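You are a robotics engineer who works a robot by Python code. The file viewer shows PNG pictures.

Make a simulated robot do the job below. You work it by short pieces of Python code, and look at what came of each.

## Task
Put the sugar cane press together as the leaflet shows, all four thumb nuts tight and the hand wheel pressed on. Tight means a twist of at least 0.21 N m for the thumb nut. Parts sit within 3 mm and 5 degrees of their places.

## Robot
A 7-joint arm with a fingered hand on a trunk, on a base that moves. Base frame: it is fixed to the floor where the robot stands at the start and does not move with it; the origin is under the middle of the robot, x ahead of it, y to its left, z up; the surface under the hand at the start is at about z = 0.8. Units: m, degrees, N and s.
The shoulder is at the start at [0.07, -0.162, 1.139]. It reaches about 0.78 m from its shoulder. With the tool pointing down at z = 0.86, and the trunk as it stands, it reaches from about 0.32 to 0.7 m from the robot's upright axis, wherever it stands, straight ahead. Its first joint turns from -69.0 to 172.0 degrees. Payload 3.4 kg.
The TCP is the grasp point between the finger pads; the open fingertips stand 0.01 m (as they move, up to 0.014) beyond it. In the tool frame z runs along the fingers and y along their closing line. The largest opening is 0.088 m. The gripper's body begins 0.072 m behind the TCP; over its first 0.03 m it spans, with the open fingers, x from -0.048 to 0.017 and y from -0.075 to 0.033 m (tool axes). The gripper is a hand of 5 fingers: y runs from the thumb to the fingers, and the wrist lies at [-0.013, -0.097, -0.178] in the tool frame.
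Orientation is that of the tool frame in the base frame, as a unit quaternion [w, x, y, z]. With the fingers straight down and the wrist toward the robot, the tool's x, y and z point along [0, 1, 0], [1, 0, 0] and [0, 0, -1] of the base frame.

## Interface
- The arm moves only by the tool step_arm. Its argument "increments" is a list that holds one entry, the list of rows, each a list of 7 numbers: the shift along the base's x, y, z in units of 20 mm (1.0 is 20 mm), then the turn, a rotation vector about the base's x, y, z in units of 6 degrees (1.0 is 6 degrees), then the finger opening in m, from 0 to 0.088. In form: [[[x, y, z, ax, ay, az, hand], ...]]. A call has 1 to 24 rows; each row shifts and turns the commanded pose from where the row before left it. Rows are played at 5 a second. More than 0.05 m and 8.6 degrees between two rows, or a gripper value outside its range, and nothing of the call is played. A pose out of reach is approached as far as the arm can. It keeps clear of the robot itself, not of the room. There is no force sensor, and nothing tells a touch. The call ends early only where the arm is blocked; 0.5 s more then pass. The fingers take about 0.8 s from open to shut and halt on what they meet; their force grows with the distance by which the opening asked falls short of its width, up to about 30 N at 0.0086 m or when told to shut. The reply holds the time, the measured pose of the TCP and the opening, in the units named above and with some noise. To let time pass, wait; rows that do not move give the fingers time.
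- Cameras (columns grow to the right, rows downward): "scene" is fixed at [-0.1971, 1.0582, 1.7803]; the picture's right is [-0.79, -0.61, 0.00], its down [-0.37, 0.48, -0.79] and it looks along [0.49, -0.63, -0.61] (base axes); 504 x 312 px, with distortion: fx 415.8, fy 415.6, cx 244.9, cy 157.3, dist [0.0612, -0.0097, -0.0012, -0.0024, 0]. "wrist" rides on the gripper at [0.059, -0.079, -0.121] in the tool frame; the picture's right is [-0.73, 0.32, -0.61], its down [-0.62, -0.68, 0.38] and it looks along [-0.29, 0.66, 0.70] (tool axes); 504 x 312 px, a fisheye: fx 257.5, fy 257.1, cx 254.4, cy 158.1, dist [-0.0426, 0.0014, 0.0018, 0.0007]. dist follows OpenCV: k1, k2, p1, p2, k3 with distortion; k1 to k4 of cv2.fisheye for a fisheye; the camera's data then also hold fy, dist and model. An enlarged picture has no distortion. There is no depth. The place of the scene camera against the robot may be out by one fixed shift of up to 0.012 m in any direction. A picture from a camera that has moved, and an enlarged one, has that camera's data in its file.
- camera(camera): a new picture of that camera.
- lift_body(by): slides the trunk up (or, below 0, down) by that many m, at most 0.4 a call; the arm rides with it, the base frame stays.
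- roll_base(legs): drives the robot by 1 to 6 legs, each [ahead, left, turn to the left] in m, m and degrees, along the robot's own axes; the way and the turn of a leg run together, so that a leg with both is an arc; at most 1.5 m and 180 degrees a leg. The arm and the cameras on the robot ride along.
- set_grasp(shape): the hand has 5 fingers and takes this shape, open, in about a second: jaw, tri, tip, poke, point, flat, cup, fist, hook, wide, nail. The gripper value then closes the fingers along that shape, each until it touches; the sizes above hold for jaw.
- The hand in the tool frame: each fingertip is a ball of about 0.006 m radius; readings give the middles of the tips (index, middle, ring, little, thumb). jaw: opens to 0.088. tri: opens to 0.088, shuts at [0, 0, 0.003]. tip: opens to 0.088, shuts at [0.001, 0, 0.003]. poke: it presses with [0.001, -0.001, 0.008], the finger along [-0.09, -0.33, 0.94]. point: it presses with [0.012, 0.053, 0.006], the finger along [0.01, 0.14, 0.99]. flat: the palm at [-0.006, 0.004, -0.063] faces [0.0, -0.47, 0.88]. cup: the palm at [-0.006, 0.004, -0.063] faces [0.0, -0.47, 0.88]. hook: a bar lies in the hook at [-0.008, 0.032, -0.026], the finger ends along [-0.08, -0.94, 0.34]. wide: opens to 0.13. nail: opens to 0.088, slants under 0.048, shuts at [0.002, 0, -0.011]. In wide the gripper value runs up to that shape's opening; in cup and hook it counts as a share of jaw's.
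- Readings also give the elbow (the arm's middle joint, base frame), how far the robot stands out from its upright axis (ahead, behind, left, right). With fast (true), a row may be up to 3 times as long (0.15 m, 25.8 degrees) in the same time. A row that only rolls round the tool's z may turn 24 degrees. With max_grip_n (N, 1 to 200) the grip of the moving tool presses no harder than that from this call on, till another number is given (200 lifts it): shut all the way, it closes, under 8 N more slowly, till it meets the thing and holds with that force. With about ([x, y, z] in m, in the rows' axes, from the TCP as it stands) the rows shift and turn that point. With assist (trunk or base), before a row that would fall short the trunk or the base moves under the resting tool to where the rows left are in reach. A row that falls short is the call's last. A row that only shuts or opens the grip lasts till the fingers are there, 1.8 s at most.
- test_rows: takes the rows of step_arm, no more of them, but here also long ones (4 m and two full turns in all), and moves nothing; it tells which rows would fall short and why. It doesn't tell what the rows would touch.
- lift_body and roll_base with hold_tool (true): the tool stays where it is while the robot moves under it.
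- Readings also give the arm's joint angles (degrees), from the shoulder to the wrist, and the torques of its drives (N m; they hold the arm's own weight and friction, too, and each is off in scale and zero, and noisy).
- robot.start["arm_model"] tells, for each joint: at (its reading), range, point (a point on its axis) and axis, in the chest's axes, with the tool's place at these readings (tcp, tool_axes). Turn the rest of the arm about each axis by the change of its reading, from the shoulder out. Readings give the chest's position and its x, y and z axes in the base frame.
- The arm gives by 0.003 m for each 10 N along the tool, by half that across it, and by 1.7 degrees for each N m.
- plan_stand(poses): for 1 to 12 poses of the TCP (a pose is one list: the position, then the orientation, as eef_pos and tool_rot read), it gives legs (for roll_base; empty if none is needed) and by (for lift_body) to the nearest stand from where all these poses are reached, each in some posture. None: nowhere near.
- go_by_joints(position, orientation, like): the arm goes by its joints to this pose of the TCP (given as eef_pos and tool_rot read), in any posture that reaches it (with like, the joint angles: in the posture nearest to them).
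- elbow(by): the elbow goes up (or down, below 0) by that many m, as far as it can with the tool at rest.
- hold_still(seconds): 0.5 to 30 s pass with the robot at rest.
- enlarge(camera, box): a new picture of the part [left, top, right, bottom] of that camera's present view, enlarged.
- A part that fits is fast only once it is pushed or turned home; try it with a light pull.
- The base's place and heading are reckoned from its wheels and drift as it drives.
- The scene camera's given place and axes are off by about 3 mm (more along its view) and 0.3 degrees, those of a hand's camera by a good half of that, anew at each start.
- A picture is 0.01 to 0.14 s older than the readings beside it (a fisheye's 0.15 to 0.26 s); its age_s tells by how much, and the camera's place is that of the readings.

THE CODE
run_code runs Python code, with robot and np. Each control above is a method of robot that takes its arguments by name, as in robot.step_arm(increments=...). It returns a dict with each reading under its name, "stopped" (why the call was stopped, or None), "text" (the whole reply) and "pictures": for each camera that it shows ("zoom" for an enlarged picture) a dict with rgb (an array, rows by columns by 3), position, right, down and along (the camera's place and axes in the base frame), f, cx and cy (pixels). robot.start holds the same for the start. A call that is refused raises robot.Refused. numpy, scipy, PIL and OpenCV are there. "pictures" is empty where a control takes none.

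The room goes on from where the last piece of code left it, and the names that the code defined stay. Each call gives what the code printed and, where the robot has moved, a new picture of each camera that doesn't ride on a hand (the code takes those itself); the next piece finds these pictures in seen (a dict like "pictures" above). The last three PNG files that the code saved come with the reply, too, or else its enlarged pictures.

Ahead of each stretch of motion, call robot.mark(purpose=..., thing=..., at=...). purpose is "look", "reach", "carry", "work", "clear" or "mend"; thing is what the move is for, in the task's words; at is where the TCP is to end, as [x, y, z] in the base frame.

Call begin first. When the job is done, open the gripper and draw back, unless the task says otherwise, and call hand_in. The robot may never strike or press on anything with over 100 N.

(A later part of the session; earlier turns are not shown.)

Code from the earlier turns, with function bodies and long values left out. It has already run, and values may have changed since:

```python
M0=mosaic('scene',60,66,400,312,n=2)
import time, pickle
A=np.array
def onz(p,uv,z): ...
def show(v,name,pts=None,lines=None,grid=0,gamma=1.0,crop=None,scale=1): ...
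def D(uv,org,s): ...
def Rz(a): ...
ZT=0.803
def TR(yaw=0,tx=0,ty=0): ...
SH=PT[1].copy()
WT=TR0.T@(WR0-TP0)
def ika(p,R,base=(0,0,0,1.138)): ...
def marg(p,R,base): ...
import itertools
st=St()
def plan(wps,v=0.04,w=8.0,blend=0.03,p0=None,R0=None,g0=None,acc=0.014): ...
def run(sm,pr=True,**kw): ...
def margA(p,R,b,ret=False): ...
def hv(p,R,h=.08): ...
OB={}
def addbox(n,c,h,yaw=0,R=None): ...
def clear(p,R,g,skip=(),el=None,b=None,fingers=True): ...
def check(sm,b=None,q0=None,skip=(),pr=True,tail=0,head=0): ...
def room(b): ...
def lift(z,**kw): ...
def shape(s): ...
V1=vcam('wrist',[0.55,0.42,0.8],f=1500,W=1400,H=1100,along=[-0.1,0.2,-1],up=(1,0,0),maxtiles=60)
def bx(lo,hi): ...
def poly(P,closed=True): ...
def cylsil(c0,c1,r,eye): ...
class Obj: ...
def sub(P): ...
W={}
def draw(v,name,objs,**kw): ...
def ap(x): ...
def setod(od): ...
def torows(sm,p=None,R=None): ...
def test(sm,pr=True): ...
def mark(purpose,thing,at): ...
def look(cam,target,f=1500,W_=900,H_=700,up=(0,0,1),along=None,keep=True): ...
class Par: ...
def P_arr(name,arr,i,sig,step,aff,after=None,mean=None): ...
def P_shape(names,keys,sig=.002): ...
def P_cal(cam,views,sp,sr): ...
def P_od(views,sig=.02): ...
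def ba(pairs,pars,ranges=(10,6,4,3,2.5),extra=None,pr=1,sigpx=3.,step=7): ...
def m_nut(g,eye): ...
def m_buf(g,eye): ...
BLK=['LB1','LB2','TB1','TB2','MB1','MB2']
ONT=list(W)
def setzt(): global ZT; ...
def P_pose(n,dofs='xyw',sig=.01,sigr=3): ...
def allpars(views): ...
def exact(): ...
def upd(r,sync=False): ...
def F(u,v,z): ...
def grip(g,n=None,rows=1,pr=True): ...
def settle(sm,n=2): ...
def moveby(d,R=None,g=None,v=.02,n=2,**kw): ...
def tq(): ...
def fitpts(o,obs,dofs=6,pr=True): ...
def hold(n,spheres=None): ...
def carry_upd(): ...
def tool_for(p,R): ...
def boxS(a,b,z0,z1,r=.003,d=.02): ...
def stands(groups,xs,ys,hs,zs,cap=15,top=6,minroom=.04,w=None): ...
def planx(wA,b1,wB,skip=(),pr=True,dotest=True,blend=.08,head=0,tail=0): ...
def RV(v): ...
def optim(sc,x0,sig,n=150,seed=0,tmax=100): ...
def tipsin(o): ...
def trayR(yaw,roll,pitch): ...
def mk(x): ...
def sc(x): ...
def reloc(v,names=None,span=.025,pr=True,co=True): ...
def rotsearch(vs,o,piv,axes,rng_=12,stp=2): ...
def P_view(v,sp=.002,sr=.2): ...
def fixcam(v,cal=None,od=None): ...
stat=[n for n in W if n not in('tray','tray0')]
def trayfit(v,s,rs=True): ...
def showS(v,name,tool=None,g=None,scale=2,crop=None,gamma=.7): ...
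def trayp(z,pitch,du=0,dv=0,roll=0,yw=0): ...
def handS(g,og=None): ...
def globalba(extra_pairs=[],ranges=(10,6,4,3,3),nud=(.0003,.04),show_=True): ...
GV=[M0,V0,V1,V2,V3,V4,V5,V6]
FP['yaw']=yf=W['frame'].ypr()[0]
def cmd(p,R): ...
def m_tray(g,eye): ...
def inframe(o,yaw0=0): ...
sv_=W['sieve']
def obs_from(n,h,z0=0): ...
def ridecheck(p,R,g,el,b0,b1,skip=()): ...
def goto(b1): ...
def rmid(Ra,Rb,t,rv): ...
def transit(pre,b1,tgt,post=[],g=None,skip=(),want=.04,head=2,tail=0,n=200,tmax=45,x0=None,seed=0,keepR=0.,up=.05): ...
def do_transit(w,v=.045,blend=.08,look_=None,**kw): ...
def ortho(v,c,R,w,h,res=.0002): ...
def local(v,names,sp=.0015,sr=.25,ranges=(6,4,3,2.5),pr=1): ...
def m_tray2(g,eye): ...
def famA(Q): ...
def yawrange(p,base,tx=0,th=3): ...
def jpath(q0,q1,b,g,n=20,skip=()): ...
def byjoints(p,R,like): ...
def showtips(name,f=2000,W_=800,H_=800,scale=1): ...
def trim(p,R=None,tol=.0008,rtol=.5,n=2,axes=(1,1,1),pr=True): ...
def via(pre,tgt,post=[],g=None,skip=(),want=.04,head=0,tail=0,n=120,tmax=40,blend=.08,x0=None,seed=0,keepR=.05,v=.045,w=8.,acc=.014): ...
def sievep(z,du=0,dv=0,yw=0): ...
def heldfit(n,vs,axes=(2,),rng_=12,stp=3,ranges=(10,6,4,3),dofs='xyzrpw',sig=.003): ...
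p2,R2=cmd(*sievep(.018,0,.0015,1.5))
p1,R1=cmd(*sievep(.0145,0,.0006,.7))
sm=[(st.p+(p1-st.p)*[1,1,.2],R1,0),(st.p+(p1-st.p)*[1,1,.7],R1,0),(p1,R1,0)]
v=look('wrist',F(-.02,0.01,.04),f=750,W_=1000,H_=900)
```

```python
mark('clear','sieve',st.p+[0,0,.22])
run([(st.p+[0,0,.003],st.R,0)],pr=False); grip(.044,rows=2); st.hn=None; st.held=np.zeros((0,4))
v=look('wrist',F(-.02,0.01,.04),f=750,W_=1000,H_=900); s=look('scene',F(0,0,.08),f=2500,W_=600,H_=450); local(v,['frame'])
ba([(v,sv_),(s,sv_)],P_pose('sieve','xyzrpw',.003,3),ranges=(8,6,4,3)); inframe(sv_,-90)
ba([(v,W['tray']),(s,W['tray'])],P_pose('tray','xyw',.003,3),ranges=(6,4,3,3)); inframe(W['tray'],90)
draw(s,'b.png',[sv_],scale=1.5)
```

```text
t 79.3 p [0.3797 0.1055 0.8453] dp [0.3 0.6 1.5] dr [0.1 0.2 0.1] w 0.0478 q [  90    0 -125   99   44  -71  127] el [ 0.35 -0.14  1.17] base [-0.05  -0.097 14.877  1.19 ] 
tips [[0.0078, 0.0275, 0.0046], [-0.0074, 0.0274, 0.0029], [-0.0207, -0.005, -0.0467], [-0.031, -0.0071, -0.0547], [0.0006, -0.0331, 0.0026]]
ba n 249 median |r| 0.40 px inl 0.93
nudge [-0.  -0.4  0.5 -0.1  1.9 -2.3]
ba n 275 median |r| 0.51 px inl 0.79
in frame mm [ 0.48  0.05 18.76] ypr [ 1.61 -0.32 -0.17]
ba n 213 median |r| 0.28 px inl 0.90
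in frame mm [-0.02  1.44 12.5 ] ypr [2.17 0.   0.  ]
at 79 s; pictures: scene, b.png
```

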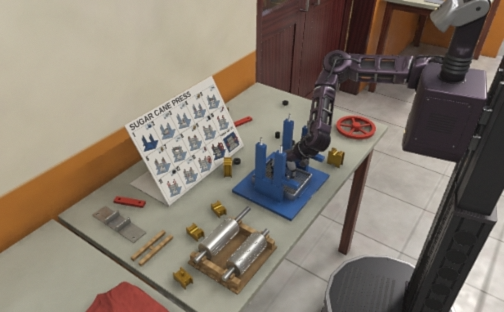

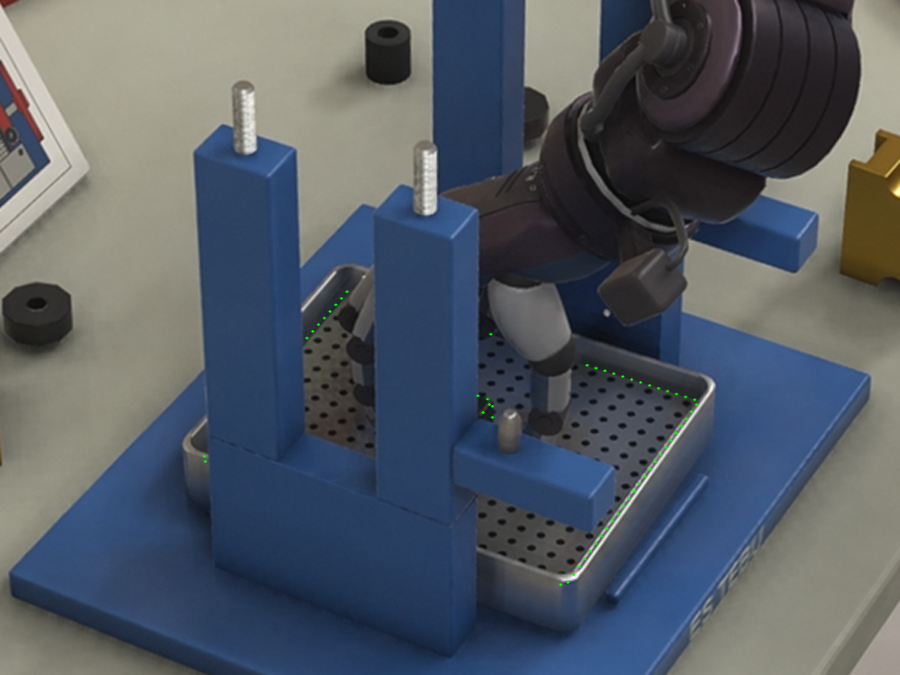

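```python
addbox('sieve',F(0,0,.033),[.015,.006,.017],yf)
for n in BLK:
    o=W[n]; h=o.s['h']+(.012 if n[0]=='T' else 0); addbox(n,o.p+[0,0,h/2],[.026,.0145,h/2],R=o.R); print(n,o)
def bpick(n): o=W[n]; return hv(o.p+[0,0,o.s['h']-.004],TR(o.ypr()[0]+90),.08)
def bplace(s): return [(F(0,s*.085,z),TR(yf+90)) for z in(.185,.27)]
G=[[bplace(1)+bplace(-1)],[bpick('LB1')],[bpick('LB2')],[hv([.275,.45,.85],TR(2))],[[(F(0,0,z),TR(yf)) for z in(.11,.17,.28)]],[bpick('MB1')],[bpick('MB2')],[hv([.365,.45,.85],TR(2))],[bpick('TB1')]]
t=time.time(); out=stands(G,np.arange(-.25,.06,.05),np.arange(.1,.56,.05),(-15,0,15,30,45),(1.18,1.27),top=8,cap=12,w=[2,2,2,2,2,1,1,1,1]); print(time.time()-t)
```

```text
LB1 p=[0.4703 0.342  0.8013] ypr=[-17.95   0.     0.  ]
LB2 p=[0.4617 0.4617 0.8013] ypr=[-6.32  0.    0.  ]
TB1 p=[0.3721 0.6047 0.8013] ypr=[-6.97  0.    0.  ]
TB2 p=[ 0.8459 -0.1308  0.8013] ypr=[117.61   0.     0.  ]
MB1 p=[0.574  0.171  0.8013] ypr=[-51.24   0.     0.  ]
MB2 p=[ 0.2911 -0.12    0.8013] ypr=[0.42 0.   0.  ]
(142.2, (-0.15, 0.2, 45.0, 1.18), [8, 43, 21, 7, 10, 33, 11, 11, 14])
(139.5, (-0.1, 0.2, 30.0, 1.18), [14, 41, 23, 10, 3, 41, 16, 13, 8])
(138.8, (-0.15, 0.25, 30.0, 1.18), [5, 39, 12, 8, 16, 20, 8, 13, 10])
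(133.1, (-0.1, 0.25, 30.0, 1.18), [9, 41, 37, 7, 4, 40, 11, 10, 30])
(128.7, (-0.15, 0.15, 45.0, 1.18), [12, 42, 7, 8, 9, 33, 17, 11, -1])
(128.6, (-0.05, 0.2, 30.0, 1.18), [16, 42, 42, 8, -1, 36, 18, 9, 24])
(128.0, (-0.15, 0.25, 45.0, 1.27), [11, 31, 9, 4, 13, 10, 0, 11, 11])
(126.4, (-0.1, 0.15, 45.0, 1.18), [15, 42, 31, 8, -1, 39, 10, 10, 11])
13.701890468597412
at 79 s; pictures: none, as the robot has not moved
```

```python
def bestpost(p,R,g,b,skip=(),mmin=5,fingers=True):
    Q,m,E=ika(p,R,b); k=np.where(famA(Q)&(m>mmin))[0] if len(m) else []
    if not len(k): return None
    c=[(round(clear(p,R,g,skip,E[i],b,fingers)[0],3),clear(p,R,g,skip,E[i],b,fingers)[1:],int(m[i]),E[i].round(2).tolist()) for i in k]; return max(c),min(c)[:2]
st.shape='jaw'; b1=(-.11,.21,33,1.19)
for n in('LB1','LB2','MB1','MB2','TB1'):
    o=W[n]
    for yw,ty in((90,0),(90,10),(90,-10),(270,0)):
        print(n,yw,ty,bestpost(o.p+[0,0,o.s['h']-.004],TR(o.ypr()[0]+yw,0,ty),.045,b1,skip=(n,'table')))
for s_ in(1,-1):
    for ty in(0,-10,10):
        print(s_,ty,[round(clear(F(du,s_*.085,z),TR(yf+90,0,ty),.026,fingers=False)[0]*1000) for du in(0,-.008) for z in(.175,.18,.185,.19)])
st.shape='tri'
```

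```text
LB1 90 0 ((-0.023, ('studLB', 43), 5, [0.34, 0.1, 1.19]), (-0.043, ('postLB', 43)))
LB1 90 10 ((-0.023, ('studLB', 42), 7, [0.34, 0.09, 1.16]), (-0.042, ('postLB', 42)))
LB1 90 -10 ((-0.019, ('studLB', 43), 8, [0.34, 0.09, 1.18]), (-0.058, ('postLF', 42)))
LB1 270 0 None
LB2 90 0 ((0.006, ('postLF', 40), 9, [0.25, 0.21, 0.99]), (-0.038, ('studLF', 40)))
LB2 90 10 ((0.004, ('H', 14), 9, [0.32, 0.2, 1.11]), (-0.014, ('studLF', 40)))
LB2 90 -10 ((0.008, ('H', 14), 36, [0.33, 0.16, 1.12]), (-0.042, ('studLF', 40)))
LB2 270 0 None
MB1 90 0 ((0.013, ('studRB', 42), 20, [0.32, -0.01, 1.17]), (-0.034, ('studRF', 41)))
MB1 90 10 ((0.006, ('studRB', 42), 15, [0.32, -0.01, 1.17]), (-0.033, ('studRB', 42)))
MB1 90 -10 ((-0.005, ('postLB', 37), 49, [0.3, -0.03, 1.14]), (-0.033, ('studRF', 41)))
MB1 270 0 None
MB2 90 0 ((0.061, ('fbase', 4), 20, [0.1, -0.19, 1.19]), (0.061, ('fbase', 4)))
MB2 90 10 ((0.061, ('fbase', 9), 13, [0.15, -0.18, 1.2]), (0.061, ('fbase', 9)))
MB2 90 -10 ((0.06, ('fbase', 4), 23, [0.06, -0.19, 1.18]), (0.06, ('fbase', 4)))
MB2 270 0 ((0.01, ('postRF', 38), 8, [0.19, -0.15, 1.25]), (0.01, ('postRF', 38)))
TB1 90 0 ((-0.003, ('shaft2', 22), 12, [0.28, 0.3, 1.13]), (-0.003, ('shaft2', 22)))
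TB1 90 10 None
TB1 90 -10 ((-0.003, ('shaft2', 22), 21, [0.29, 0.28, 1.11]), (-0.003, ('shaft2', 22)))
TB1 270 0 None
1 0 [0, 5, 9, 14, 2, 6, 10, 15]
1 -10 [4, 8, 11, 15, 0, 4, 8, 13]
1 10 [-3, 0, 4, 8, -5, -1, 3, 8]
-1 0 [0, 5, 9, 14, 2, 6, 10, 15]
-1 -10 [4, 8, 11, 15, 0, 4, 8, 13]
-1 10 [-3, 0, 4, 8, -5, -1, 3, 8]
at 79 s; pictures: none, as the robot has not moved
```

```python
def armclear(p,R,b,E,skip=()):
    "room of forearm and upper arm for each elbow place"
    sh=Rz(b[2])@SH+[b[0],b[1],b[3]]; w=p+R@WT; ts=np.linspace(0,1,7)[:,None,None]
    P=np.concatenate([E+(w-E)*ts,sh+(E-sh)*ts[3:]]); best=np.full(len(E),9.)
    for n,(c,h,Rr) in OB.items():
        if n in skip or (c[2]+h[2]<.88 and n!='table'): continue
        q=np.abs((P-c)@Rr)-h; best=np.minimum(best,(np.linalg.norm(np.maximum(q,0),axis=-1)+np.minimum(q.max(-1),0)).min(0)-.046)
    return best
def margC(p,R,b,want=.025):
    Q,m,E=ika(p,R,b)
    if not len(m): return -1,-1
    k=famA(Q)
    if not k.any(): return -1,-1
    m,E=m[k],E[k]; c=armclear(p,R,b,E); i=np.argmax(np.minimum(m,15)+np.minimum(c-want,0)*500); return m[i],c[i]
st.shape='jaw'; out=[]; o=W['LB1']; t=time.time()
for b in itertools.product((-.15,-.1,-.05,0,.05),(.25,.3,.35,.4,.45,.5),(-15,0,15,30,45),(1.22,1.3,1.38)):
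    if room(b)<.04: continue
    for tx,ty in((0,0),(0,-12),(8,0),(8,-12),(8,12)):
        m1,c1=margC(o.p+[0,0,.02],TR(o.ypr()[0]+90,tx,ty),b)
        if m1<5: continue
        mp_=[min(margA(F(0,s_*.085,z),TR(yf+90,tx,ty),b) for z in(.185,.26)) for s_ in(1,-1)]
        m2,c2=margC(W['LB2'].p+[0,0,.02],TR(84,0,-10),b)
        out.append((round(min(m1,12)+min(max(mp_),12)+min(c1,.03)*500,1),b,tx,ty,int(m1),round(c1,3),[int(a) for a in mp_],int(m2),round(c2,3)))
out.sort(reverse=True); print(time.time()-t)
for tx in(0,8):
    for o_ in [q for q in out if q[2]==tx][:6]: print(o_)
st.shape='tri'
```

```text
25.989470958709717
(np.float64(30.1), (-0.05, 0.45, 15, 1.38), 0, -12, 27, np.float64(0.012), [26, -1], 20, np.float64(0.074))
(np.float64(30.1), (-0.05, 0.45, 0, 1.38), 0, -12, 12, np.float64(0.012), [36, 11], 2, np.float64(0.105))
(np.float64(30.1), (-0.05, 0.45, 0, 1.3), 0, -12, 12, np.float64(0.012), [28, 6], 29, np.float64(0.044))
(np.float64(30.1), (-0.05, 0.4, 15, 1.38), 0, -12, 19, np.float64(0.012), [-1, 16], 16, np.float64(0.065))
(np.float64(30.1), (-0.1, 0.5, 15, 1.3), 0, -12, 18, np.float64(0.012), [18, -1], 30, np.float64(0.072))
(np.float64(30.1), (-0.1, 0.5, 0, 1.3), 0, -12, 15, np.float64(0.012), [20, -1], 11, np.float64(0.095))
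(39.0, (0.05, 0.35, 30, 1.3), 8, 12, 17, np.float64(0.031), [10, 18], 18, np.float64(0.066))
(39.0, (0.05, 0.3, 30, 1.38), 8, 12, 18, np.float64(0.034), [-1, 26], 19, np.float64(0.076))
(39.0, (0.05, 0.3, 30, 1.3), 8, 12, 15, np.float64(0.032), [6, 23], 18, np.float64(0.064))
(39.0, (0.05, 0.25, 45, 1.38), 8, 12, 29, np.float64(0.036), [7, 14], 21, np.float64(0.086))
(39.0, (0.05, 0.25, 30, 1.38), 8, 12, 24, np.float64(0.031), [10, 26], 20, np.float64(0.07))
(39.0, (0.05, 0.25, 30, 1.3), 8, 12, 15, np.float64(0.032), [3, 21], 20, np.float64(0.06))
at 79 s; pictures: none, as the robot has not moved
```

```python
st.shape='jaw'; out=[]; t=time.time(); o=W['LB1']
for b in itertools.product((-.15,-.11,-.07,-.03,.01),(.3,.35,.4,.45,.5),(-10,0,10,20,30),(1.28,1.34,1.4)):
    if room(b)<.04: continue
    for tx,ty in((5,-10),(5,0)):
        m1,c1=margC(o.p+[0,0,.02],TR(o.ypr()[0]+90,tx,ty),b)
        if m1<8: continue
        mp_=[min(margA(F(0,s_*.085,z),TR(yf+90,tx,ty),b) for z in(.185,.26)) for s_ in(1,-1)]
        m2,c2=margC(W['LB2'].p+[0,0,.02],TR(84,0,-10),b); mr=min(margA([.275,.45,z],TR(2),b) for z in(.85,.95))
        out.append((round(min(m1,15)+min(mp_[0],15)+min(mp_[1],15)+min(m2,15)+min(c1,.03)*500+min(c2,.04)*200+min(mr,10)*.5,1),b,tx,ty,int(m1),round(c1,3),[int(a) for a in mp_],int(m2),round(c2,3),int(mr)))
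out.sort(reverse=True)
for o_ in out[:8]: print(o_)
st.shape='tri'
```

```text
(np.float64(78.4), (-0.07, 0.4, 10, 1.34), 5, -10, 14, np.float64(0.025), [34, 13], 17, np.float64(0.058), 0)
(np.float64(77.3), (-0.15, 0.35, 30, 1.28), 5, -10, 21, np.float64(0.016), [34, 14], 20, np.float64(0.046), 4)
(np.float64(77.1), (-0.07, 0.4, 20, 1.34), 5, -10, 17, np.float64(0.02), [31, 14], 30, np.float64(0.043), -1)
(np.float64(76.6), (-0.11, 0.35, 30, 1.34), 5, -10, 21, np.float64(0.017), [33, 15], 18, np.float64(0.053), 0)
(np.float64(76.1), (-0.07, 0.4, 30, 1.34), 5, -10, 18, np.float64(0.017), [30, 15], 24, np.float64(0.086), -1)
(np.float64(75.3), (-0.15, 0.3, 30, 1.28), 5, -10, 20, np.float64(0.013), [30, 20], 12, np.float64(0.045), 7)
(np.float64(75.2), (-0.03, 0.4, 10, 1.34), 5, -10, 14, np.float64(0.02), [26, 22], 31, np.float64(0.03), -1)
(np.float64(75.1), (-0.03, 0.4, 10, 1.4), 5, -10, 15, np.float64(0.025), [31, 25], 10, np.float64(0.078), -1)
at 79 s; pictures: none, as the robot has not moved
```

```python
b1=(-.07,.4,10,1.34); o=W['LB2']
def bgrasp(n,tx=0,ty=-10,dx=-.004,depth=.0085):
    o=W[n]; R=TR(o.ypr()[0]+90,tx,ty); return o.p+[0,0,o.s['h']-depth]-R@[dx,0,.003],R
pg,Rg=bgrasp('LB2'); print(pg)
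pre=[(st.p+[-.005,0,.05],TR(yf),.044,.03)]
w=transit(pre,b1,(pg+[0,0,.075],Rg),[(pg,Rg,.045)],g=.046,head=5,want=.03,skip=('tray','sieve'),up=.05)
```

```text
[0.4573 0.4622 0.819 ]
score -2.1 A [0.38 0.1  0.93] B [0.42 0.51 0.99]
rows 5 15 margin 15.3 after drive [0.38 0.55 1.08] clear [(0.033, 'studLB', 4), (0.057, 'roll2', 20)] room 0.099 end q [ 46  18 -78  50  90 -30 -64]
test(20 rows): every row is in reach
at 79 s; pictures: scene
```

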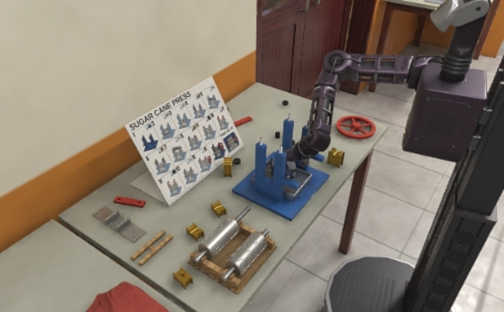

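```python
w[0][-1]=(w[0][-1][0]+[0,0,.015],)+w[0][-1][1:]
run(plan(w[0],blend=.03),pr=False); lift(b1[3]); mark('reach','lower bearing block',pg); shape('jaw'); goto(b1)
sm=plan(w[2],blend=.08); check(sm)
if test(sm):
    run(settle(sm))
    v=look('wrist',W['LB2'].p+[0,.02,0],f=1000,W_=1200,H_=900); reloc(v,['LB1','LB2','TB1','FT','BAR1']); draw(v,'a.png',list(W.values()))
```

```text
t 84.1 p [0.3851 0.0987 1.1047] dp [0. 0. 0.] dr [0. 0. 0.] w 0.0455 q [ 108    2 -122  107   61  -70  119] el [ 0.34 -0.15  1.42] base [-0.051 -0.098 14.877  1.34 ] 
jaw 0.087 [[0.0053, 0.048, 0.0035], [-0.0093, 0.0496, 0.0026], [-0.0245, 0.0449, 0.0014], [-0.0366, 0.0413, -0.0134], [0.0005, -0.0502, 0.0011]]
t 88.1 p [0.3847 0.5633 1.1047] dp [0. 0. 0.] dr [0. 0. 0.] w 0.0873 q [ 108    2 -122  107   61  -70  119] el [0.31 0.32 1.42] base [-0.069  0.41   9.377  1.342] 
rows 13 margin 21.3 end q [  63   28 -102   72   90  -23  -40] clear [(0.054, 'roll2', 20, 10), (0.055, 'roll2', 20, 11), (0.056, 'roll2', 20, 12)]
test(13 rows): every row is in reach
t 91.2 p [0.455  0.4618 0.8921] dp [-2.3 -0.4 -1.9] dr [-0.  -0.1 -0. ] w 0.0455 q [  84   18 -142   76   20    4   59] el [0.32 0.23 1.27] base [-0.069  0.41   9.377  1.327] 
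ba n 272 median |r| 0.60 px inl 0.85
reloc shift mm [ 1.3 -3.9  0. ] deg 0.04
at 91 s; pictures: scene, a.png
```

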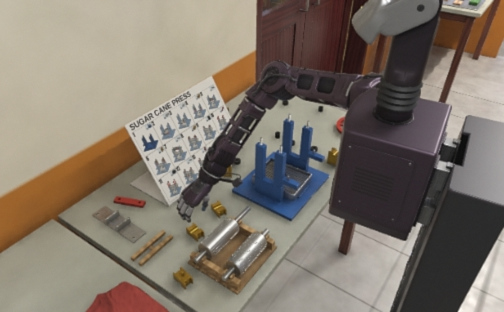

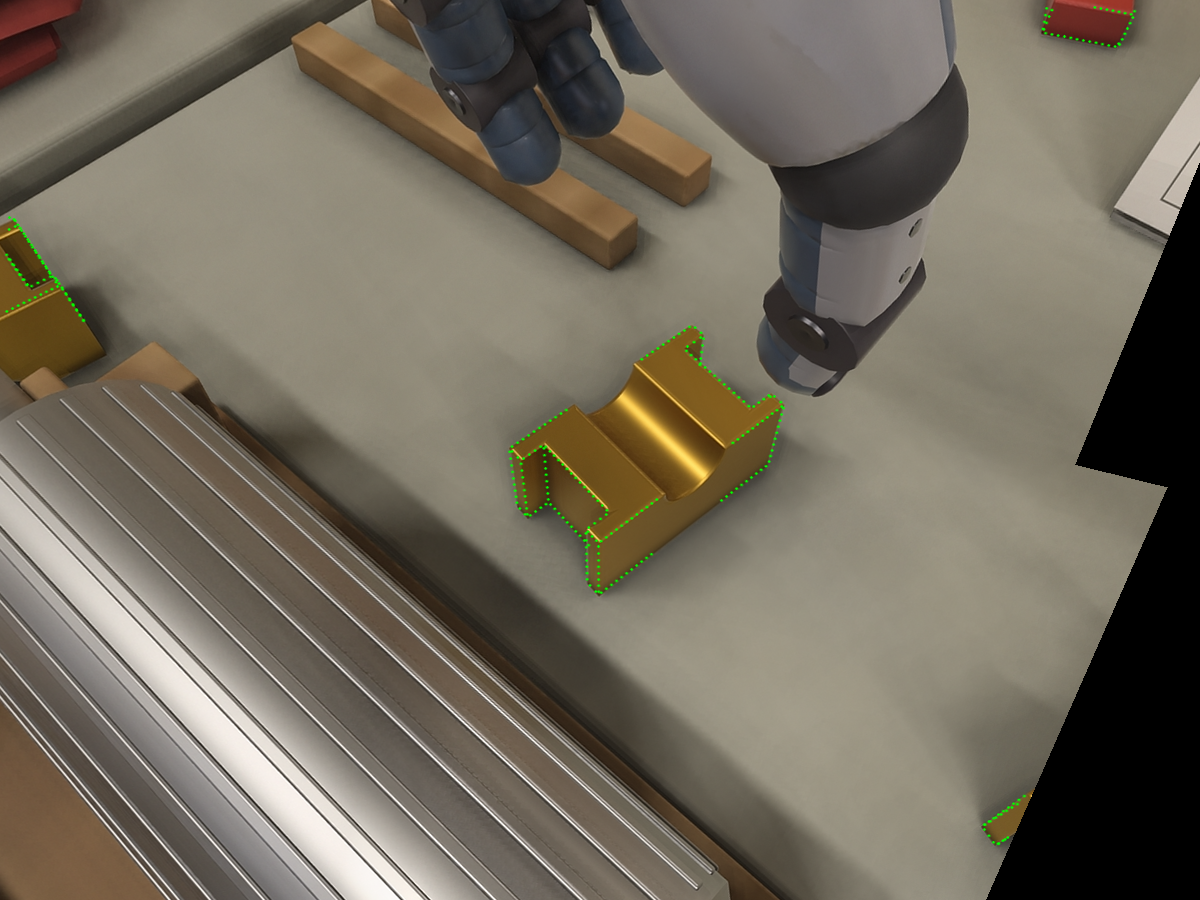

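```python
V9=v; V9['objs']=[W[n] for n in stat if n!='sieve']; GV.append(V9)
vz=look('wrist',o.p+[0,0,.012],f=1550,W_=560,H_=520,keep=False); vz['od']=v['od']; fixcam(vz)
ba([(vz,o),(M0,o),(V1,o),(V1,W['LB1']),(M0,W['LB1'])],P_pose('LB2','xyw',.002,1)+P_pose('LB1','xyw',.002,1)+P_shape(BLK,['a','b','ai','bi'],.0005)+P_shape(['LB1','LB2'],['h'],.001)+P_view(vz,.0005,.05),ranges=(5,4,3,2.5),pr=2,step=4)
show(vz,'a.png',scale=2,gamma=.8)
pg,Rg=bgrasp('LB2',depth=.0135); print(pg)
sm=plan([(pg+[0,0,.03],Rg,.044),(pg,Rg,.042,.012)]); check(sm,skip=('LB2',)); test(sm)
```

```text
ba n 1040 median |r| 0.36 px inl 0.88
LB2.x 461.70±0.13, LB2.y 461.73±0.13, LB2.w 0.11±0.10, LB1.x 470.24±0.15, LB1.y 342.14±0.13, LB1.w -0.02±0.26, LB1:a 25.96±0.08, LB1:b 14.60±0.05, LB1:ai 19.92±0.06, LB1:bi 10.60±0.06, LB1:h 24.33±0.14, n0 0.05±0.23, n1 -0.06±0.23, n2 0.25±0.40, n3 -0.08±0.81, n4 0.16±0.80, n5 -0.11±0.84
[0.4573 0.4622 0.8144]
rows 6 margin 13.4 end q [  65   16 -124   54  -27   12   90] clear [(0.003, 'table', 4, 5), (0.011, 'table', 4, 4), (0.021, 'H', 14, 3)]
test(6 rows): every row is in reach
at 91 s; pictures: scene, a.png
```

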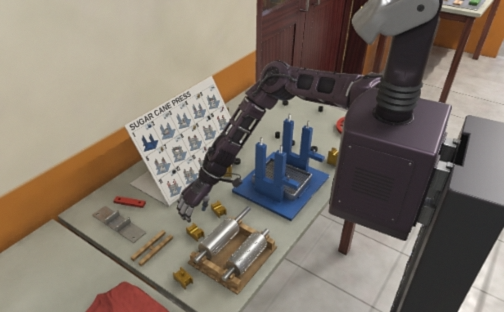

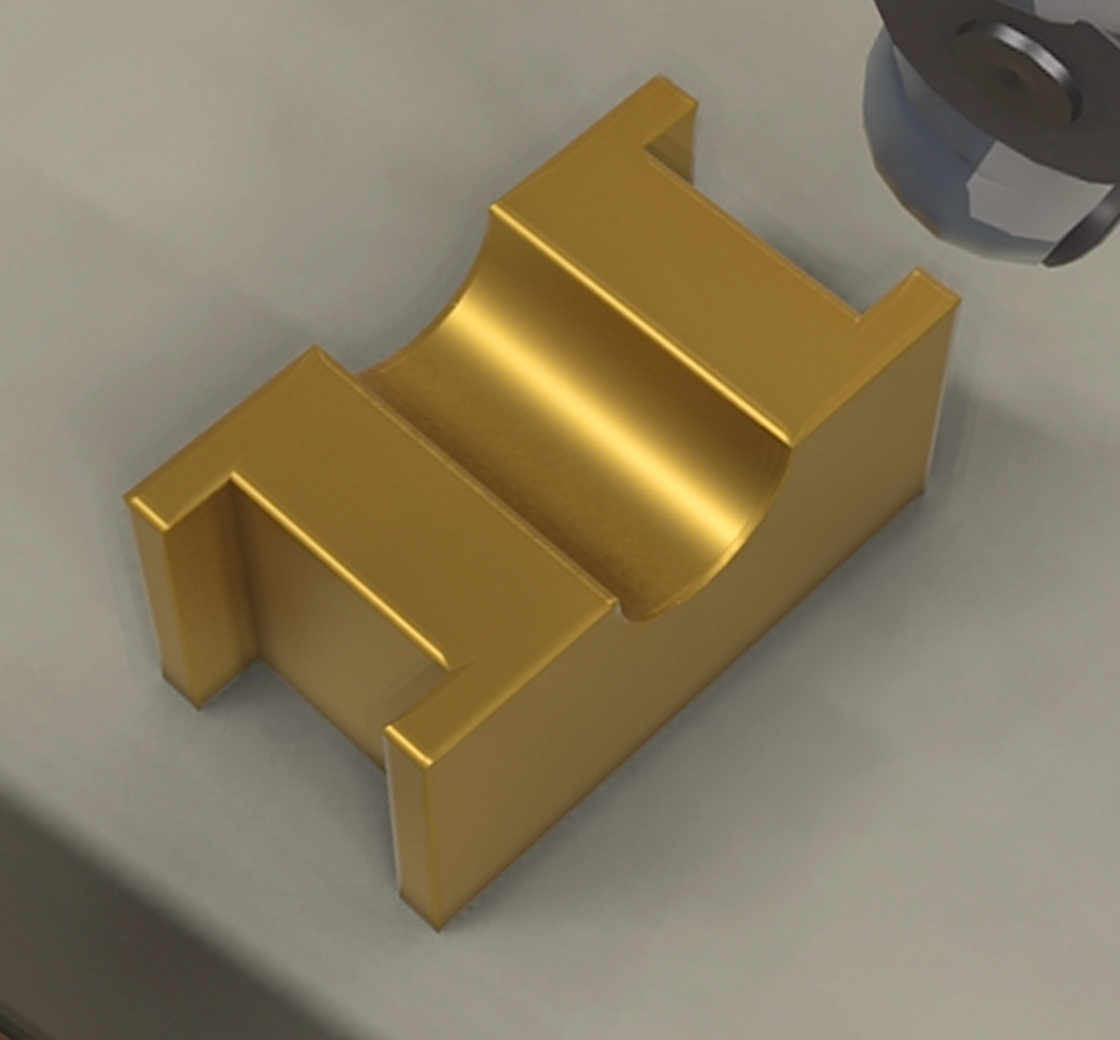

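```python
def took(n):
    "the part leaves the table: old views keep a copy"
    o=W[n]
    if n in ONT: ONT.remove(n)
    c=Obj(o.fn,o.s,o.p.copy(),R=o.R.copy())
    for w in GV: w['objs']=[c if q is o else q for q in w['objs']]
def blockS(h): return [[x,y,z,.003] for x in(-.023,-.012,0,.012,.023) for y in(-.0116,.0116) for z in np.linspace(.003,h-.003,3)]
run(settle(sm,1)); grip(.023,20)
took('LB2'); hold('LB2',blockS(.0243))
mark('carry','lower bearing block',F(0,.085,.18)); moveby([0,0,.05],v=.02); carry_upd(); print(st.r['fingertips'])
v=look('wrist',o.p+[0,0,.012],f=1550,W_=800,H_=700); s=look('scene',o.p,f=2500,W_=300,H_=250)
heldfit('LB2',[v],axes=(2,1),rng_=6,stp=2); print(o,tipsin(o).tolist()); draw(v,'a.png',[o],gamma=.8)
```

```text
t 92.9 p [0.4563 0.4624 0.8126] dp [-1.   0.2 -1.8] dr [-0.  0. -0.] w 0.0426 q [  68   12 -138   52   18   12   56] el [0.29 0.26 1.2 ] base [-0.068  0.407  9.413  1.334] 
t 94.4 p [0.4566 0.4624 0.8125] dp [-0.7  0.2 -1.9] dr [-0.  -0.  -0.1] w 0.0247 q [  68   12 -138   52   18   12   56] el [0.29 0.26 1.2 ] base [-0.068  0.407  9.413  1.334] 
tips [[0.0057, 0.018, 0.0032], [-0.0082, 0.0184, 0.0026], [-0.023, 0.019, 0.0001], [-0.036, 0.0148, -0.0104], [0.0005, -0.0185, 0.0021]]
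in hand [-3.1412 -0.1163 11.8928] [-180.   -10.   179.9]
t 96.2 p [0.4561 0.4623 0.863 ] dp [-1.2  0.1 -1.4] dr [-0.1  0.1 -0. ] w 0.0238 q [  76   15 -139   65   18    6   58] el [0.31 0.24 1.25] base [-0.066  0.407  9.413  1.342] 
[[0.0057, 0.018, 0.0032], [-0.0083, 0.0182, 0.0033], [-0.023, 0.019, 0.0001], [-0.0351, 0.0136, -0.0105], [-0.0003, -0.0196, 0.0038]]
turned (np.float64(4.0), np.float64(2.0))
ba n 283 median |r| 0.50 px inl 0.76
in hand [-1.3932 -2.9017 12.1252] [ 178.7  -15.8 -179.6]
p=[0.4592 0.459  0.8513] ypr=[-6.65  5.87 -1.38] [[-9.4, 20.7, 7.1], [4.1, 20.9, 10.8], [17.4, 21.6, 17.9], [26.2, 16.0, 31.3], [-3.2, -16.9, 7.4]]
at 96 s; pictures: scene, a.png
```

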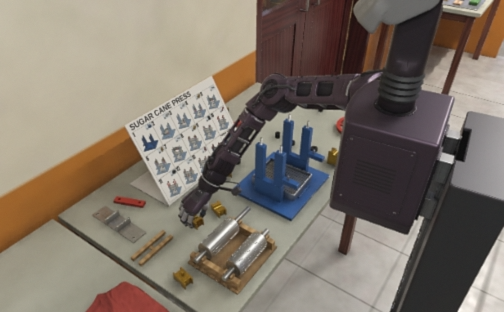

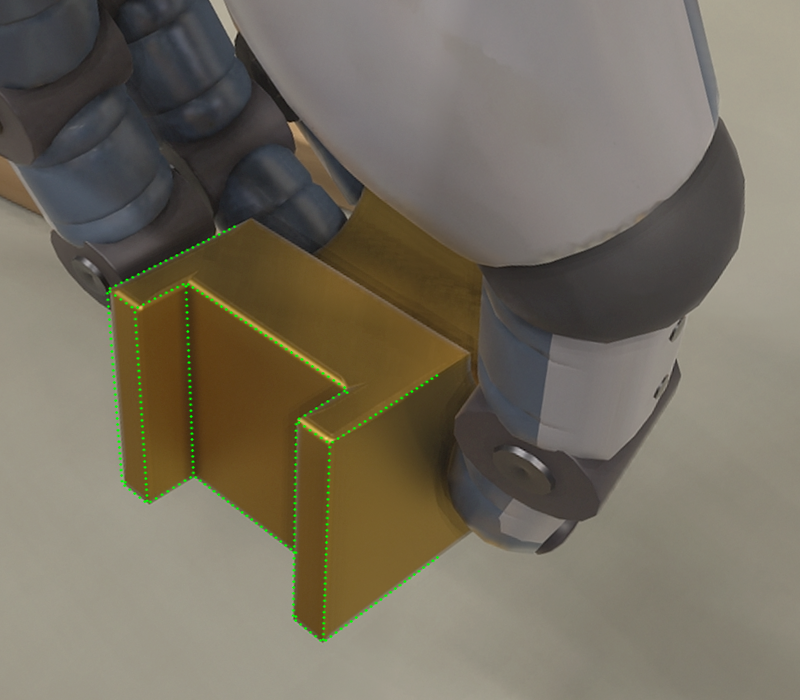

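```python
def m_block(g,eye):
    a,b,h,ai,bi=g.a,g.b,g.h,g.ai,g.bi; gr=g.gr; gd=g.gd; E=[]
    top,bot=g.kind in(0,1),g.kind in(1,2); z0=gd if bot else 0; z1=h-gd if top else h
    B=[bx([-ai,-b,z0],[ai,b,z1])]
    for t in(1,-1):
        B+=[bx([min(t*gr,t*ai),-b,0],[max(t*gr,t*ai),b,h])]+[bx([min(t*gr,t*a),min(s*b,s*bi),0],[max(t*gr,t*a),max(s*b,s*bi),h]) for s in(1,-1)]
        for z,gv in((0,bot),(h,top)):
            x0=gr if gv else 0; O=A([[x0,b],[a,b],[a,bi],[ai,bi],[ai,-bi],[a,-bi],[a,-b],[x0,-b]])*[t,1]; E+=poly(np.c_[O,np.full(8,z)],gv)
        E+=[[A([*o,0]),A([*o,h])] for o in O[1:7]]
    Rr=(gr*gr+gd*gd)/(2*gd); th=np.linspace(-1,1,9)*np.arcsin(min(gr/Rr,1))
    for s in(1,-1):
        vis=eye[1]*s>b
        for gv,zc,sg in((top,h-gd+Rr,-1),(bot,gd-Rr,1)):
            if gv: E+=[e if vis else [e[0],e[0]] for e in poly(np.c_[Rr*np.sin(th),np.full(9,s*b),zc+sg*Rr*np.cos(th)],False)]
    if g.kind==2: E+=cylsil([0,0,h+.001],[0,0,h+.009],g.pr,eye); B.append(bx([-.0025,-.0025,h],[.0025,.0025,h+.011]))
    return E,B
allb=[W[n] for n in BLK]
for w in GV:
    for q in w['objs']:
        if 'ai' in q.s: q.fn=m_block
for n in BLK: W[n].fn=m_block; W[n].s.update(gr=.0095,gd=.008,kind='LMT'.index(n[0]),pr=.004)
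c2=[q for q in V9['objs'] if q.s is W['LB2'].s][0]; keep=W['LB2']; W['LB2']=c2
ba([(vz,c2),(M0,c2),(V1,c2)],P_shape(BLK,['gr','gd'],.001),ranges=(8,5,4,3),pr=2,step=4); W['LB2']=keep
s['hand']=None
ba([(v,o),(s,o)],P_pose('LB2','xyzrpw',.003,3),ranges=(5,4,3,2.5),step=4,pr=2); hold('LB2'); print(o,tipsin(o).tolist()); draw(v,'a.png',[o],gamma=.8,crop=[80,150,620,680]); draw(s,'b.png',[o],gamma=.8,scale=4,crop=[70,40,230,180],step=3)
```

```text
ba n 1038 median |r| 0.41 px inl 0.87
LB1:gr 9.01±0.05, LB1:gd 8.26±0.26
ba n 620 median |r| 0.42 px inl 0.85
LB2.x 459.68±0.10, LB2.y 459.26±0.12, LB2.z 850.47±0.16, LB2.r -0.26±0.13, LB2.p 0.28±0.15, LB2.w -0.29±0.11
in hand [-1.6662 -2.6164 13.0438] [ 178.3  -16.  -179.2]
p=[0.4597 0.4593 0.8505] ypr=[-6.96  6.12 -1.67] [[-10.1, 20.3, 8.0], [3.4, 20.6, 11.7], [16.7, 21.3, 18.9], [25.4, 15.7, 32.3], [-3.7, -17.2, 8.1]]
at 96 s; pictures: a.png, b.png
```

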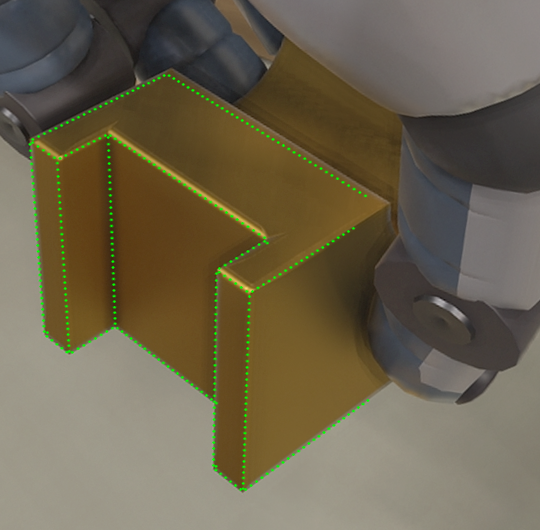

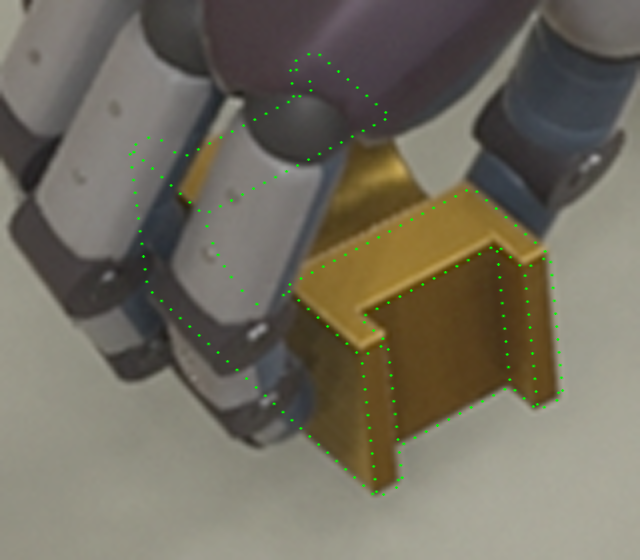

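```python
def blockp(s,z,du=0,dv=0,flip=0): return tool_for(F(du,s*W['frame'].s['sv']+dv,z),Rz(yf+flip))
st.g=.023
sm=via([],blockp(1,.245),[(*blockp(1,.17),.023)],want=.02,keepR=.2,v=.04,tail=2,acc=.01)
if st.ok:
    run(settle(sm)); carry_upd()
    v=look('wrist',F(0,.085,.225),f=1200,W_=1100,H_=1000); s=look('scene',F(0,.085,.23),f=2500,W_=350,H_=350)
    reloc(v,[n for n in W if n not in('LB2','sieve','tray')],span=.008); draw(v,'a.png',list(W.values()),gamma=.8)
```

```text
via [0.387 0.3   1.085] [0.9 9.4 1.2 7.2]
rows 19 margin -2.4 end q None clear [(0.016, 'studLB', 63, 11), (0.034, 'roll2', 39, 1), (0.034, 'rack', 39, 0)]
test(19 rows): every row is in reach
t 99.7 p [0.3729 0.1901 1.0575] dp [-1.3  0.2 -0.9] dr [ 0.2  0.1 -0. ] w 0.0225 q [ 120   82 -146  111  -55   36   91] el [ 0.13 -0.03  1.35] base [-0.068  0.404  9.413  1.338] 
ba n 760 median |r| 0.88 px inl 0.74
reloc shift mm [-0.4  0.4  0. ] deg -0.13
at 100 s; pictures: scene, a.png
```

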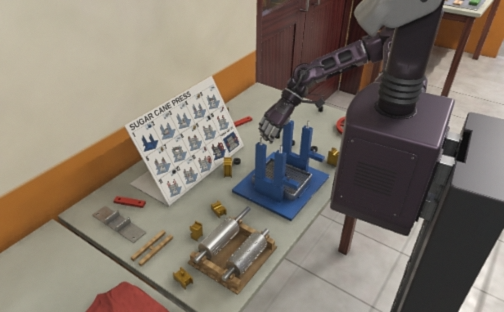

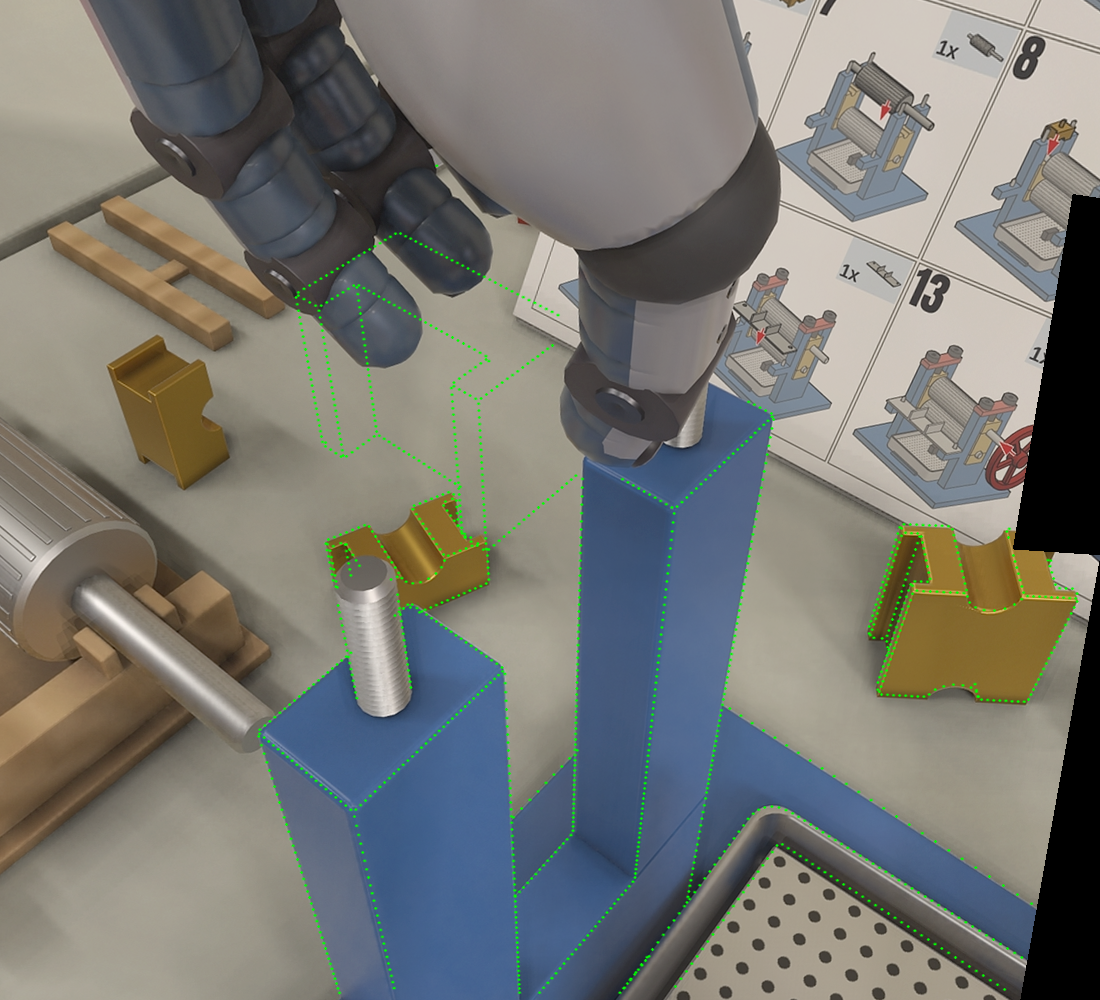

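```python
st.hn=None; st.held=np.zeros((0,4)); V10=v; V10['objs']=[W[n] for n in ('frame','LB1','MB1')]; GV.append(V10)
v=look('wrist',[.46,.48,.825],f=1550,W_=500,H_=400); s=look('scene',[.46,.47,.825],f=2500,W_=330,H_=260)
show(v,'a.png',scale=2,grid=50); show(s,'b.png',scale=3,grid=50)
```

```text
at 100 s; pictures: a.png, b.png
```

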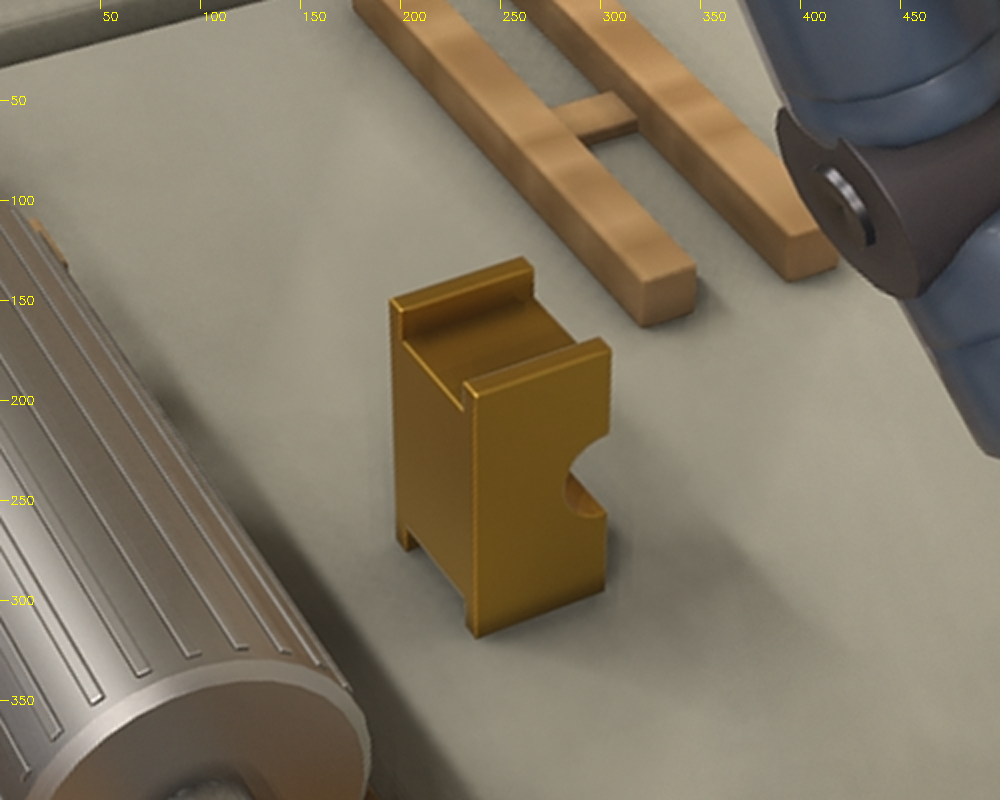

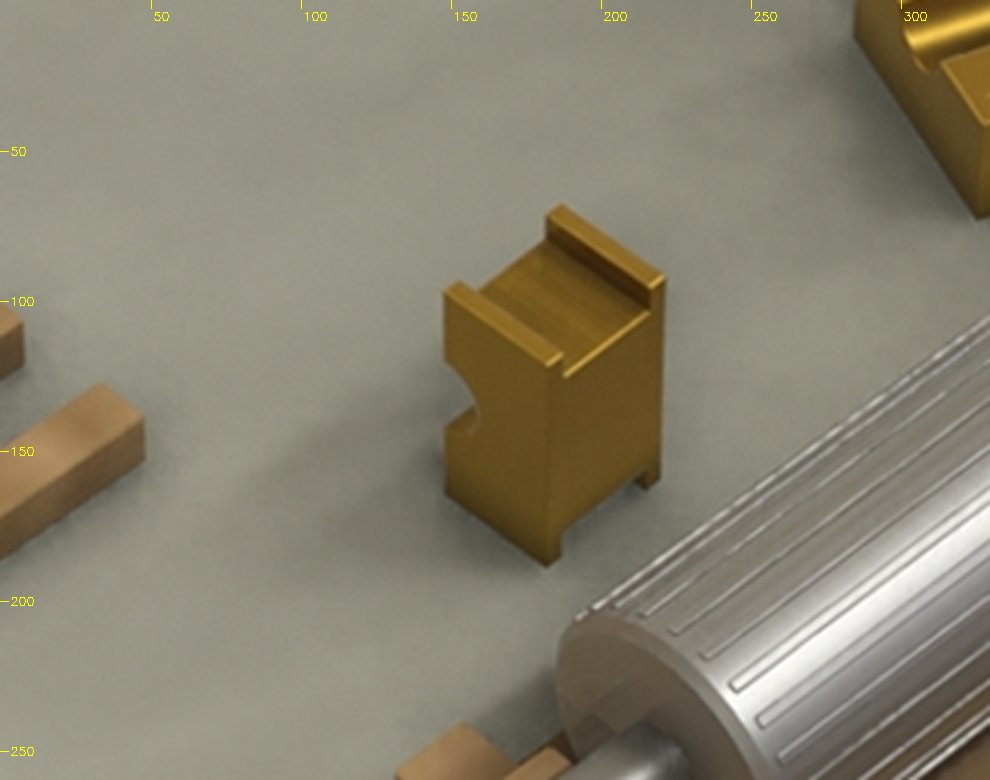

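```python
o=W['LB2']; o.R=Rz(-7)@RV([0,90,0]); o.p=A([.445,.465,ZT+.026]); a_,b_,h_=.026,.0146,.0243
fitpts(o,[(v,X,D(uv,(0,0),2)) for X,uv in(((-a_,-b_,0),(476,393)),((-a_,-b_,h_),(611,348)),((-a_,b_,0),(390,299)),((a_,-b_,0),(477,638)),((a_,-b_,h_),(604,590)))]+[(s,X,D(uv,(0,0),3)) for X,uv in(((-a_,b_,0),(551,366)),((-a_,b_,h_),(444,293)),((-a_,-b_,0),(666,276)),((a_,b_,0),(547,567)))])
yb=np.degrees(np.arctan2(o.R[1,2],o.R[0,2])); o.R=Rz(yb)@RV([0,90,0]); o.p[2]=ZT+.026
ba([(v,o),(s,o)],P_pose('LB2','xyw'),ranges=(5,4,3)); yb=np.degrees(np.arctan2(o.R[1,2],o.R[0,2])); print(o.p,yb)
addbox('LB2',o.p+o.R@[0,0,.012],[.026,.0146,.012],R=o.R)
for n,c,h in(('H',onz(M0,(556,1088),ZT+.006),[.0215,.075,.006]),): addbox(n,c,h,2); print(c)
for al in(10,20,30,40,50):
    R=TR(yb+90,0,al); p=o.p+o.R@[-.006,0,.0095]-R@[0,0,.003]; st.shape='tri'
    print(al,'pick',[int(margC(p,R,(*st.base[:3],z))[0]) for z in(1.2,1.27,1.34)],round(margC(p,R,st.base)[1],3),clear(p,R,.042,skip=('LB2',)))
    Rp=TR(yf+90,0,al-90); line=[]
    for sh in('tri','jaw'):
        st.shape=sh; line.append([round(clear(F(-.006,.085,z+.0095)-Rp@[0,0,.003],Rp,.027)[0]*1000) for z in(.165,.175,.185,.195,.205)])
    print('   place',int(marg(F(0,.085,.2),Rp,st.base)),int(margA(F(0,.085,.2),Rp,st.base)),line)
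for th in(10,15,20,25,30):
    Rp=TR(yf+90,0,-th); st.shape='tri'; print(th,[[(round(c[0]*1000),c[2]) for z in(.165,.175,.185,.195) for c in[clear(F(du,.085,z+.0105)-Rp@[0,0,.003],Rp,.027)]] for du in(0,-.004)])
st.shape='jaw'
```

```text
p=[0.4407 0.4634 0.8266] ypr=[-67.3   89.91 -71.76] rms 0.4
ba n 220 median |r| 0.77 px inl 0.87
[0.4406 0.4632 0.8273] 4.719258894422919
[0.5242 0.5819 0.8073]
10 pick [20, 11, -1] -1 (0.024610814578664562, 'table', 9)
   place 37 -1 [[-12, -6, -6, -6, 1], [6, 7, 7, 7, 11]]
20 pick [10, -1, -1] -1 (0.02326383885339469, 'table', 9)
   place 33 -1 [[-6, -6, -6, -4, 6], [6, 6, 6, 10, 10]]
30 pick [-1, -1, -1] -1 (0.02200000000000004, 'table', 9)
   place 30 -1 [[-4, -4, -3, 1, 9], [4, 5, 9, 9, 9]]
40 pick [-1, -1, -1] -1 (0.0208576991225077, 'table', 9)
   place 29 -1 [[-1, -1, 2, 8, 8], [2, 5, 8, 8, 8]]
50 pick [-1, -1, -1] -1 (0.01481672706176165, 'table', 17)
   place 30 30 [[-3, 4, 8, 8, 8], [-3, 4, 8, 8, 8]]
10 [[(-4, 18), (-4, 18), (-2, 18), (6, 17)], [(-1, 18), (-1, 18), (1, 18), (6, 17)]]
15 [[(-1, 18), (-1, 18), (2, 18), (8, 17)], [(0, 25), (3, 18), (5, 18), (8, 4)]]
20 [[(-2, 25), (4, 18), (6, 17), (10, 17)], [(-2, 25), (6, 25), (8, 4), (8, 4)]]
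25 [[(-4, 25), (4, 25), (8, 17), (11, 9)], [(-4, 25), (4, 25), (8, 4), (8, 4)]]
30 [[(-5, 25), (1, 25), (10, 25), (11, 9)], [(-3, 25), (2, 25), (8, 4), (8, 4)]]
at 100 s; pictures: none, as the robot has not moved
```

```python
def famA(Q): return (Q[:,2]<10)&(Q[:,0]>5)&(((Q[:,4]>-20)&(Q[:,5]<5))|((Q[:,6]>0)&(Q[:,5]>-5)&(Q[:,4]<60)))
st.shape='tri'; out=[]; t=time.time()
for b in itertools.product((-.03,.01,.05,.09,.12),(.3,.35,.4,.45,.5),(0,15,30,45),(1.2,1.26,1.32)):
    if room(b)<.035: continue
    for al in(40,50):
        R=TR(yb+90,0,al); p=o.p+o.R@[-.006,0,.0095]-R@[0,0,.003]
        m1,c1=margC(p,R,b)
        if m1<5: continue
        mp_=min(margA(F(0,.085,z),TR(yf+90,0,al-90),(*b[:3],b[3]+.04)) for z in(.19,.26))
        out.append((round(min(m1,15)+min(mp_,15)+min(c1,.035)*500,1),b,al,int(m1),round(c1,3),int(mp_)))
out.sort(reverse=True)
for al in(40,50):
    for o_ in [q for q in out if q[2]==al][:4]: print(o_)
st.shape='jaw'
```

```text
(np.float64(37.5), (0.01, 0.4, 30, 1.26), 40, 17, np.float64(0.061), 5)
(np.float64(35.4), (-0.03, 0.4, 30, 1.2), 40, 11, np.float64(0.061), 6)
(np.float64(33.6), (-0.03, 0.45, 30, 1.2), 40, 9, np.float64(0.061), 6)
(31.5, (0.12, 0.3, 45, 1.2), 40, 22, np.float64(0.061), -1)
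(np.float64(29.6), (0.12, 0.3, 45, 1.32), 50, 17, np.float64(0.031), -1)
(np.float64(29.6), (0.12, 0.3, 45, 1.26), 50, 17, np.float64(0.031), -1)
(np.float64(29.6), (0.12, 0.3, 45, 1.2), 50, 21, np.float64(0.031), -1)
(np.float64(29.6), (0.12, 0.3, 30, 1.32), 50, 16, np.float64(0.031), -1)
at 100 s; pictures: none, as the robot has not moved
```

```python
al=45; Rg=TR(yb+90,0,al); pg=o.p+o.R@[-.003,0,.0095]-Rg@[0,0,.003]; b1=(.02,.4,30,1.24); print(pg,room(b1),margC(pg,Rg,b1))
st.shape='tri'
w=transit([(st.p+[0,.005,.025],None,.03)],b1,(pg+[.025,0,.06],Rg),[(pg,Rg,.046)],g=.046,head=3,want=.03,up=.02)
st.shape='jaw'
```

```text
[0.4522 0.4642 0.8324] 0.02799999999999997 (np.float64(15.502269011960436), np.float64(0.044448571926198166))
score 3.5 A [0.39 0.24 1.08] B [0.48 0.43 0.92]
rows 5 11 margin 12.1 after drive [0.5  0.41 0.98] clear [(0.043, 'studLB', 20), (0.045, 'studLB', 20), (0.043, 'LB2', 9)] room 0.028 end q [  72   37 -130   57   -6   65  104]
test(16 rows): every row is in reach
at 100 s; pictures: scene
```

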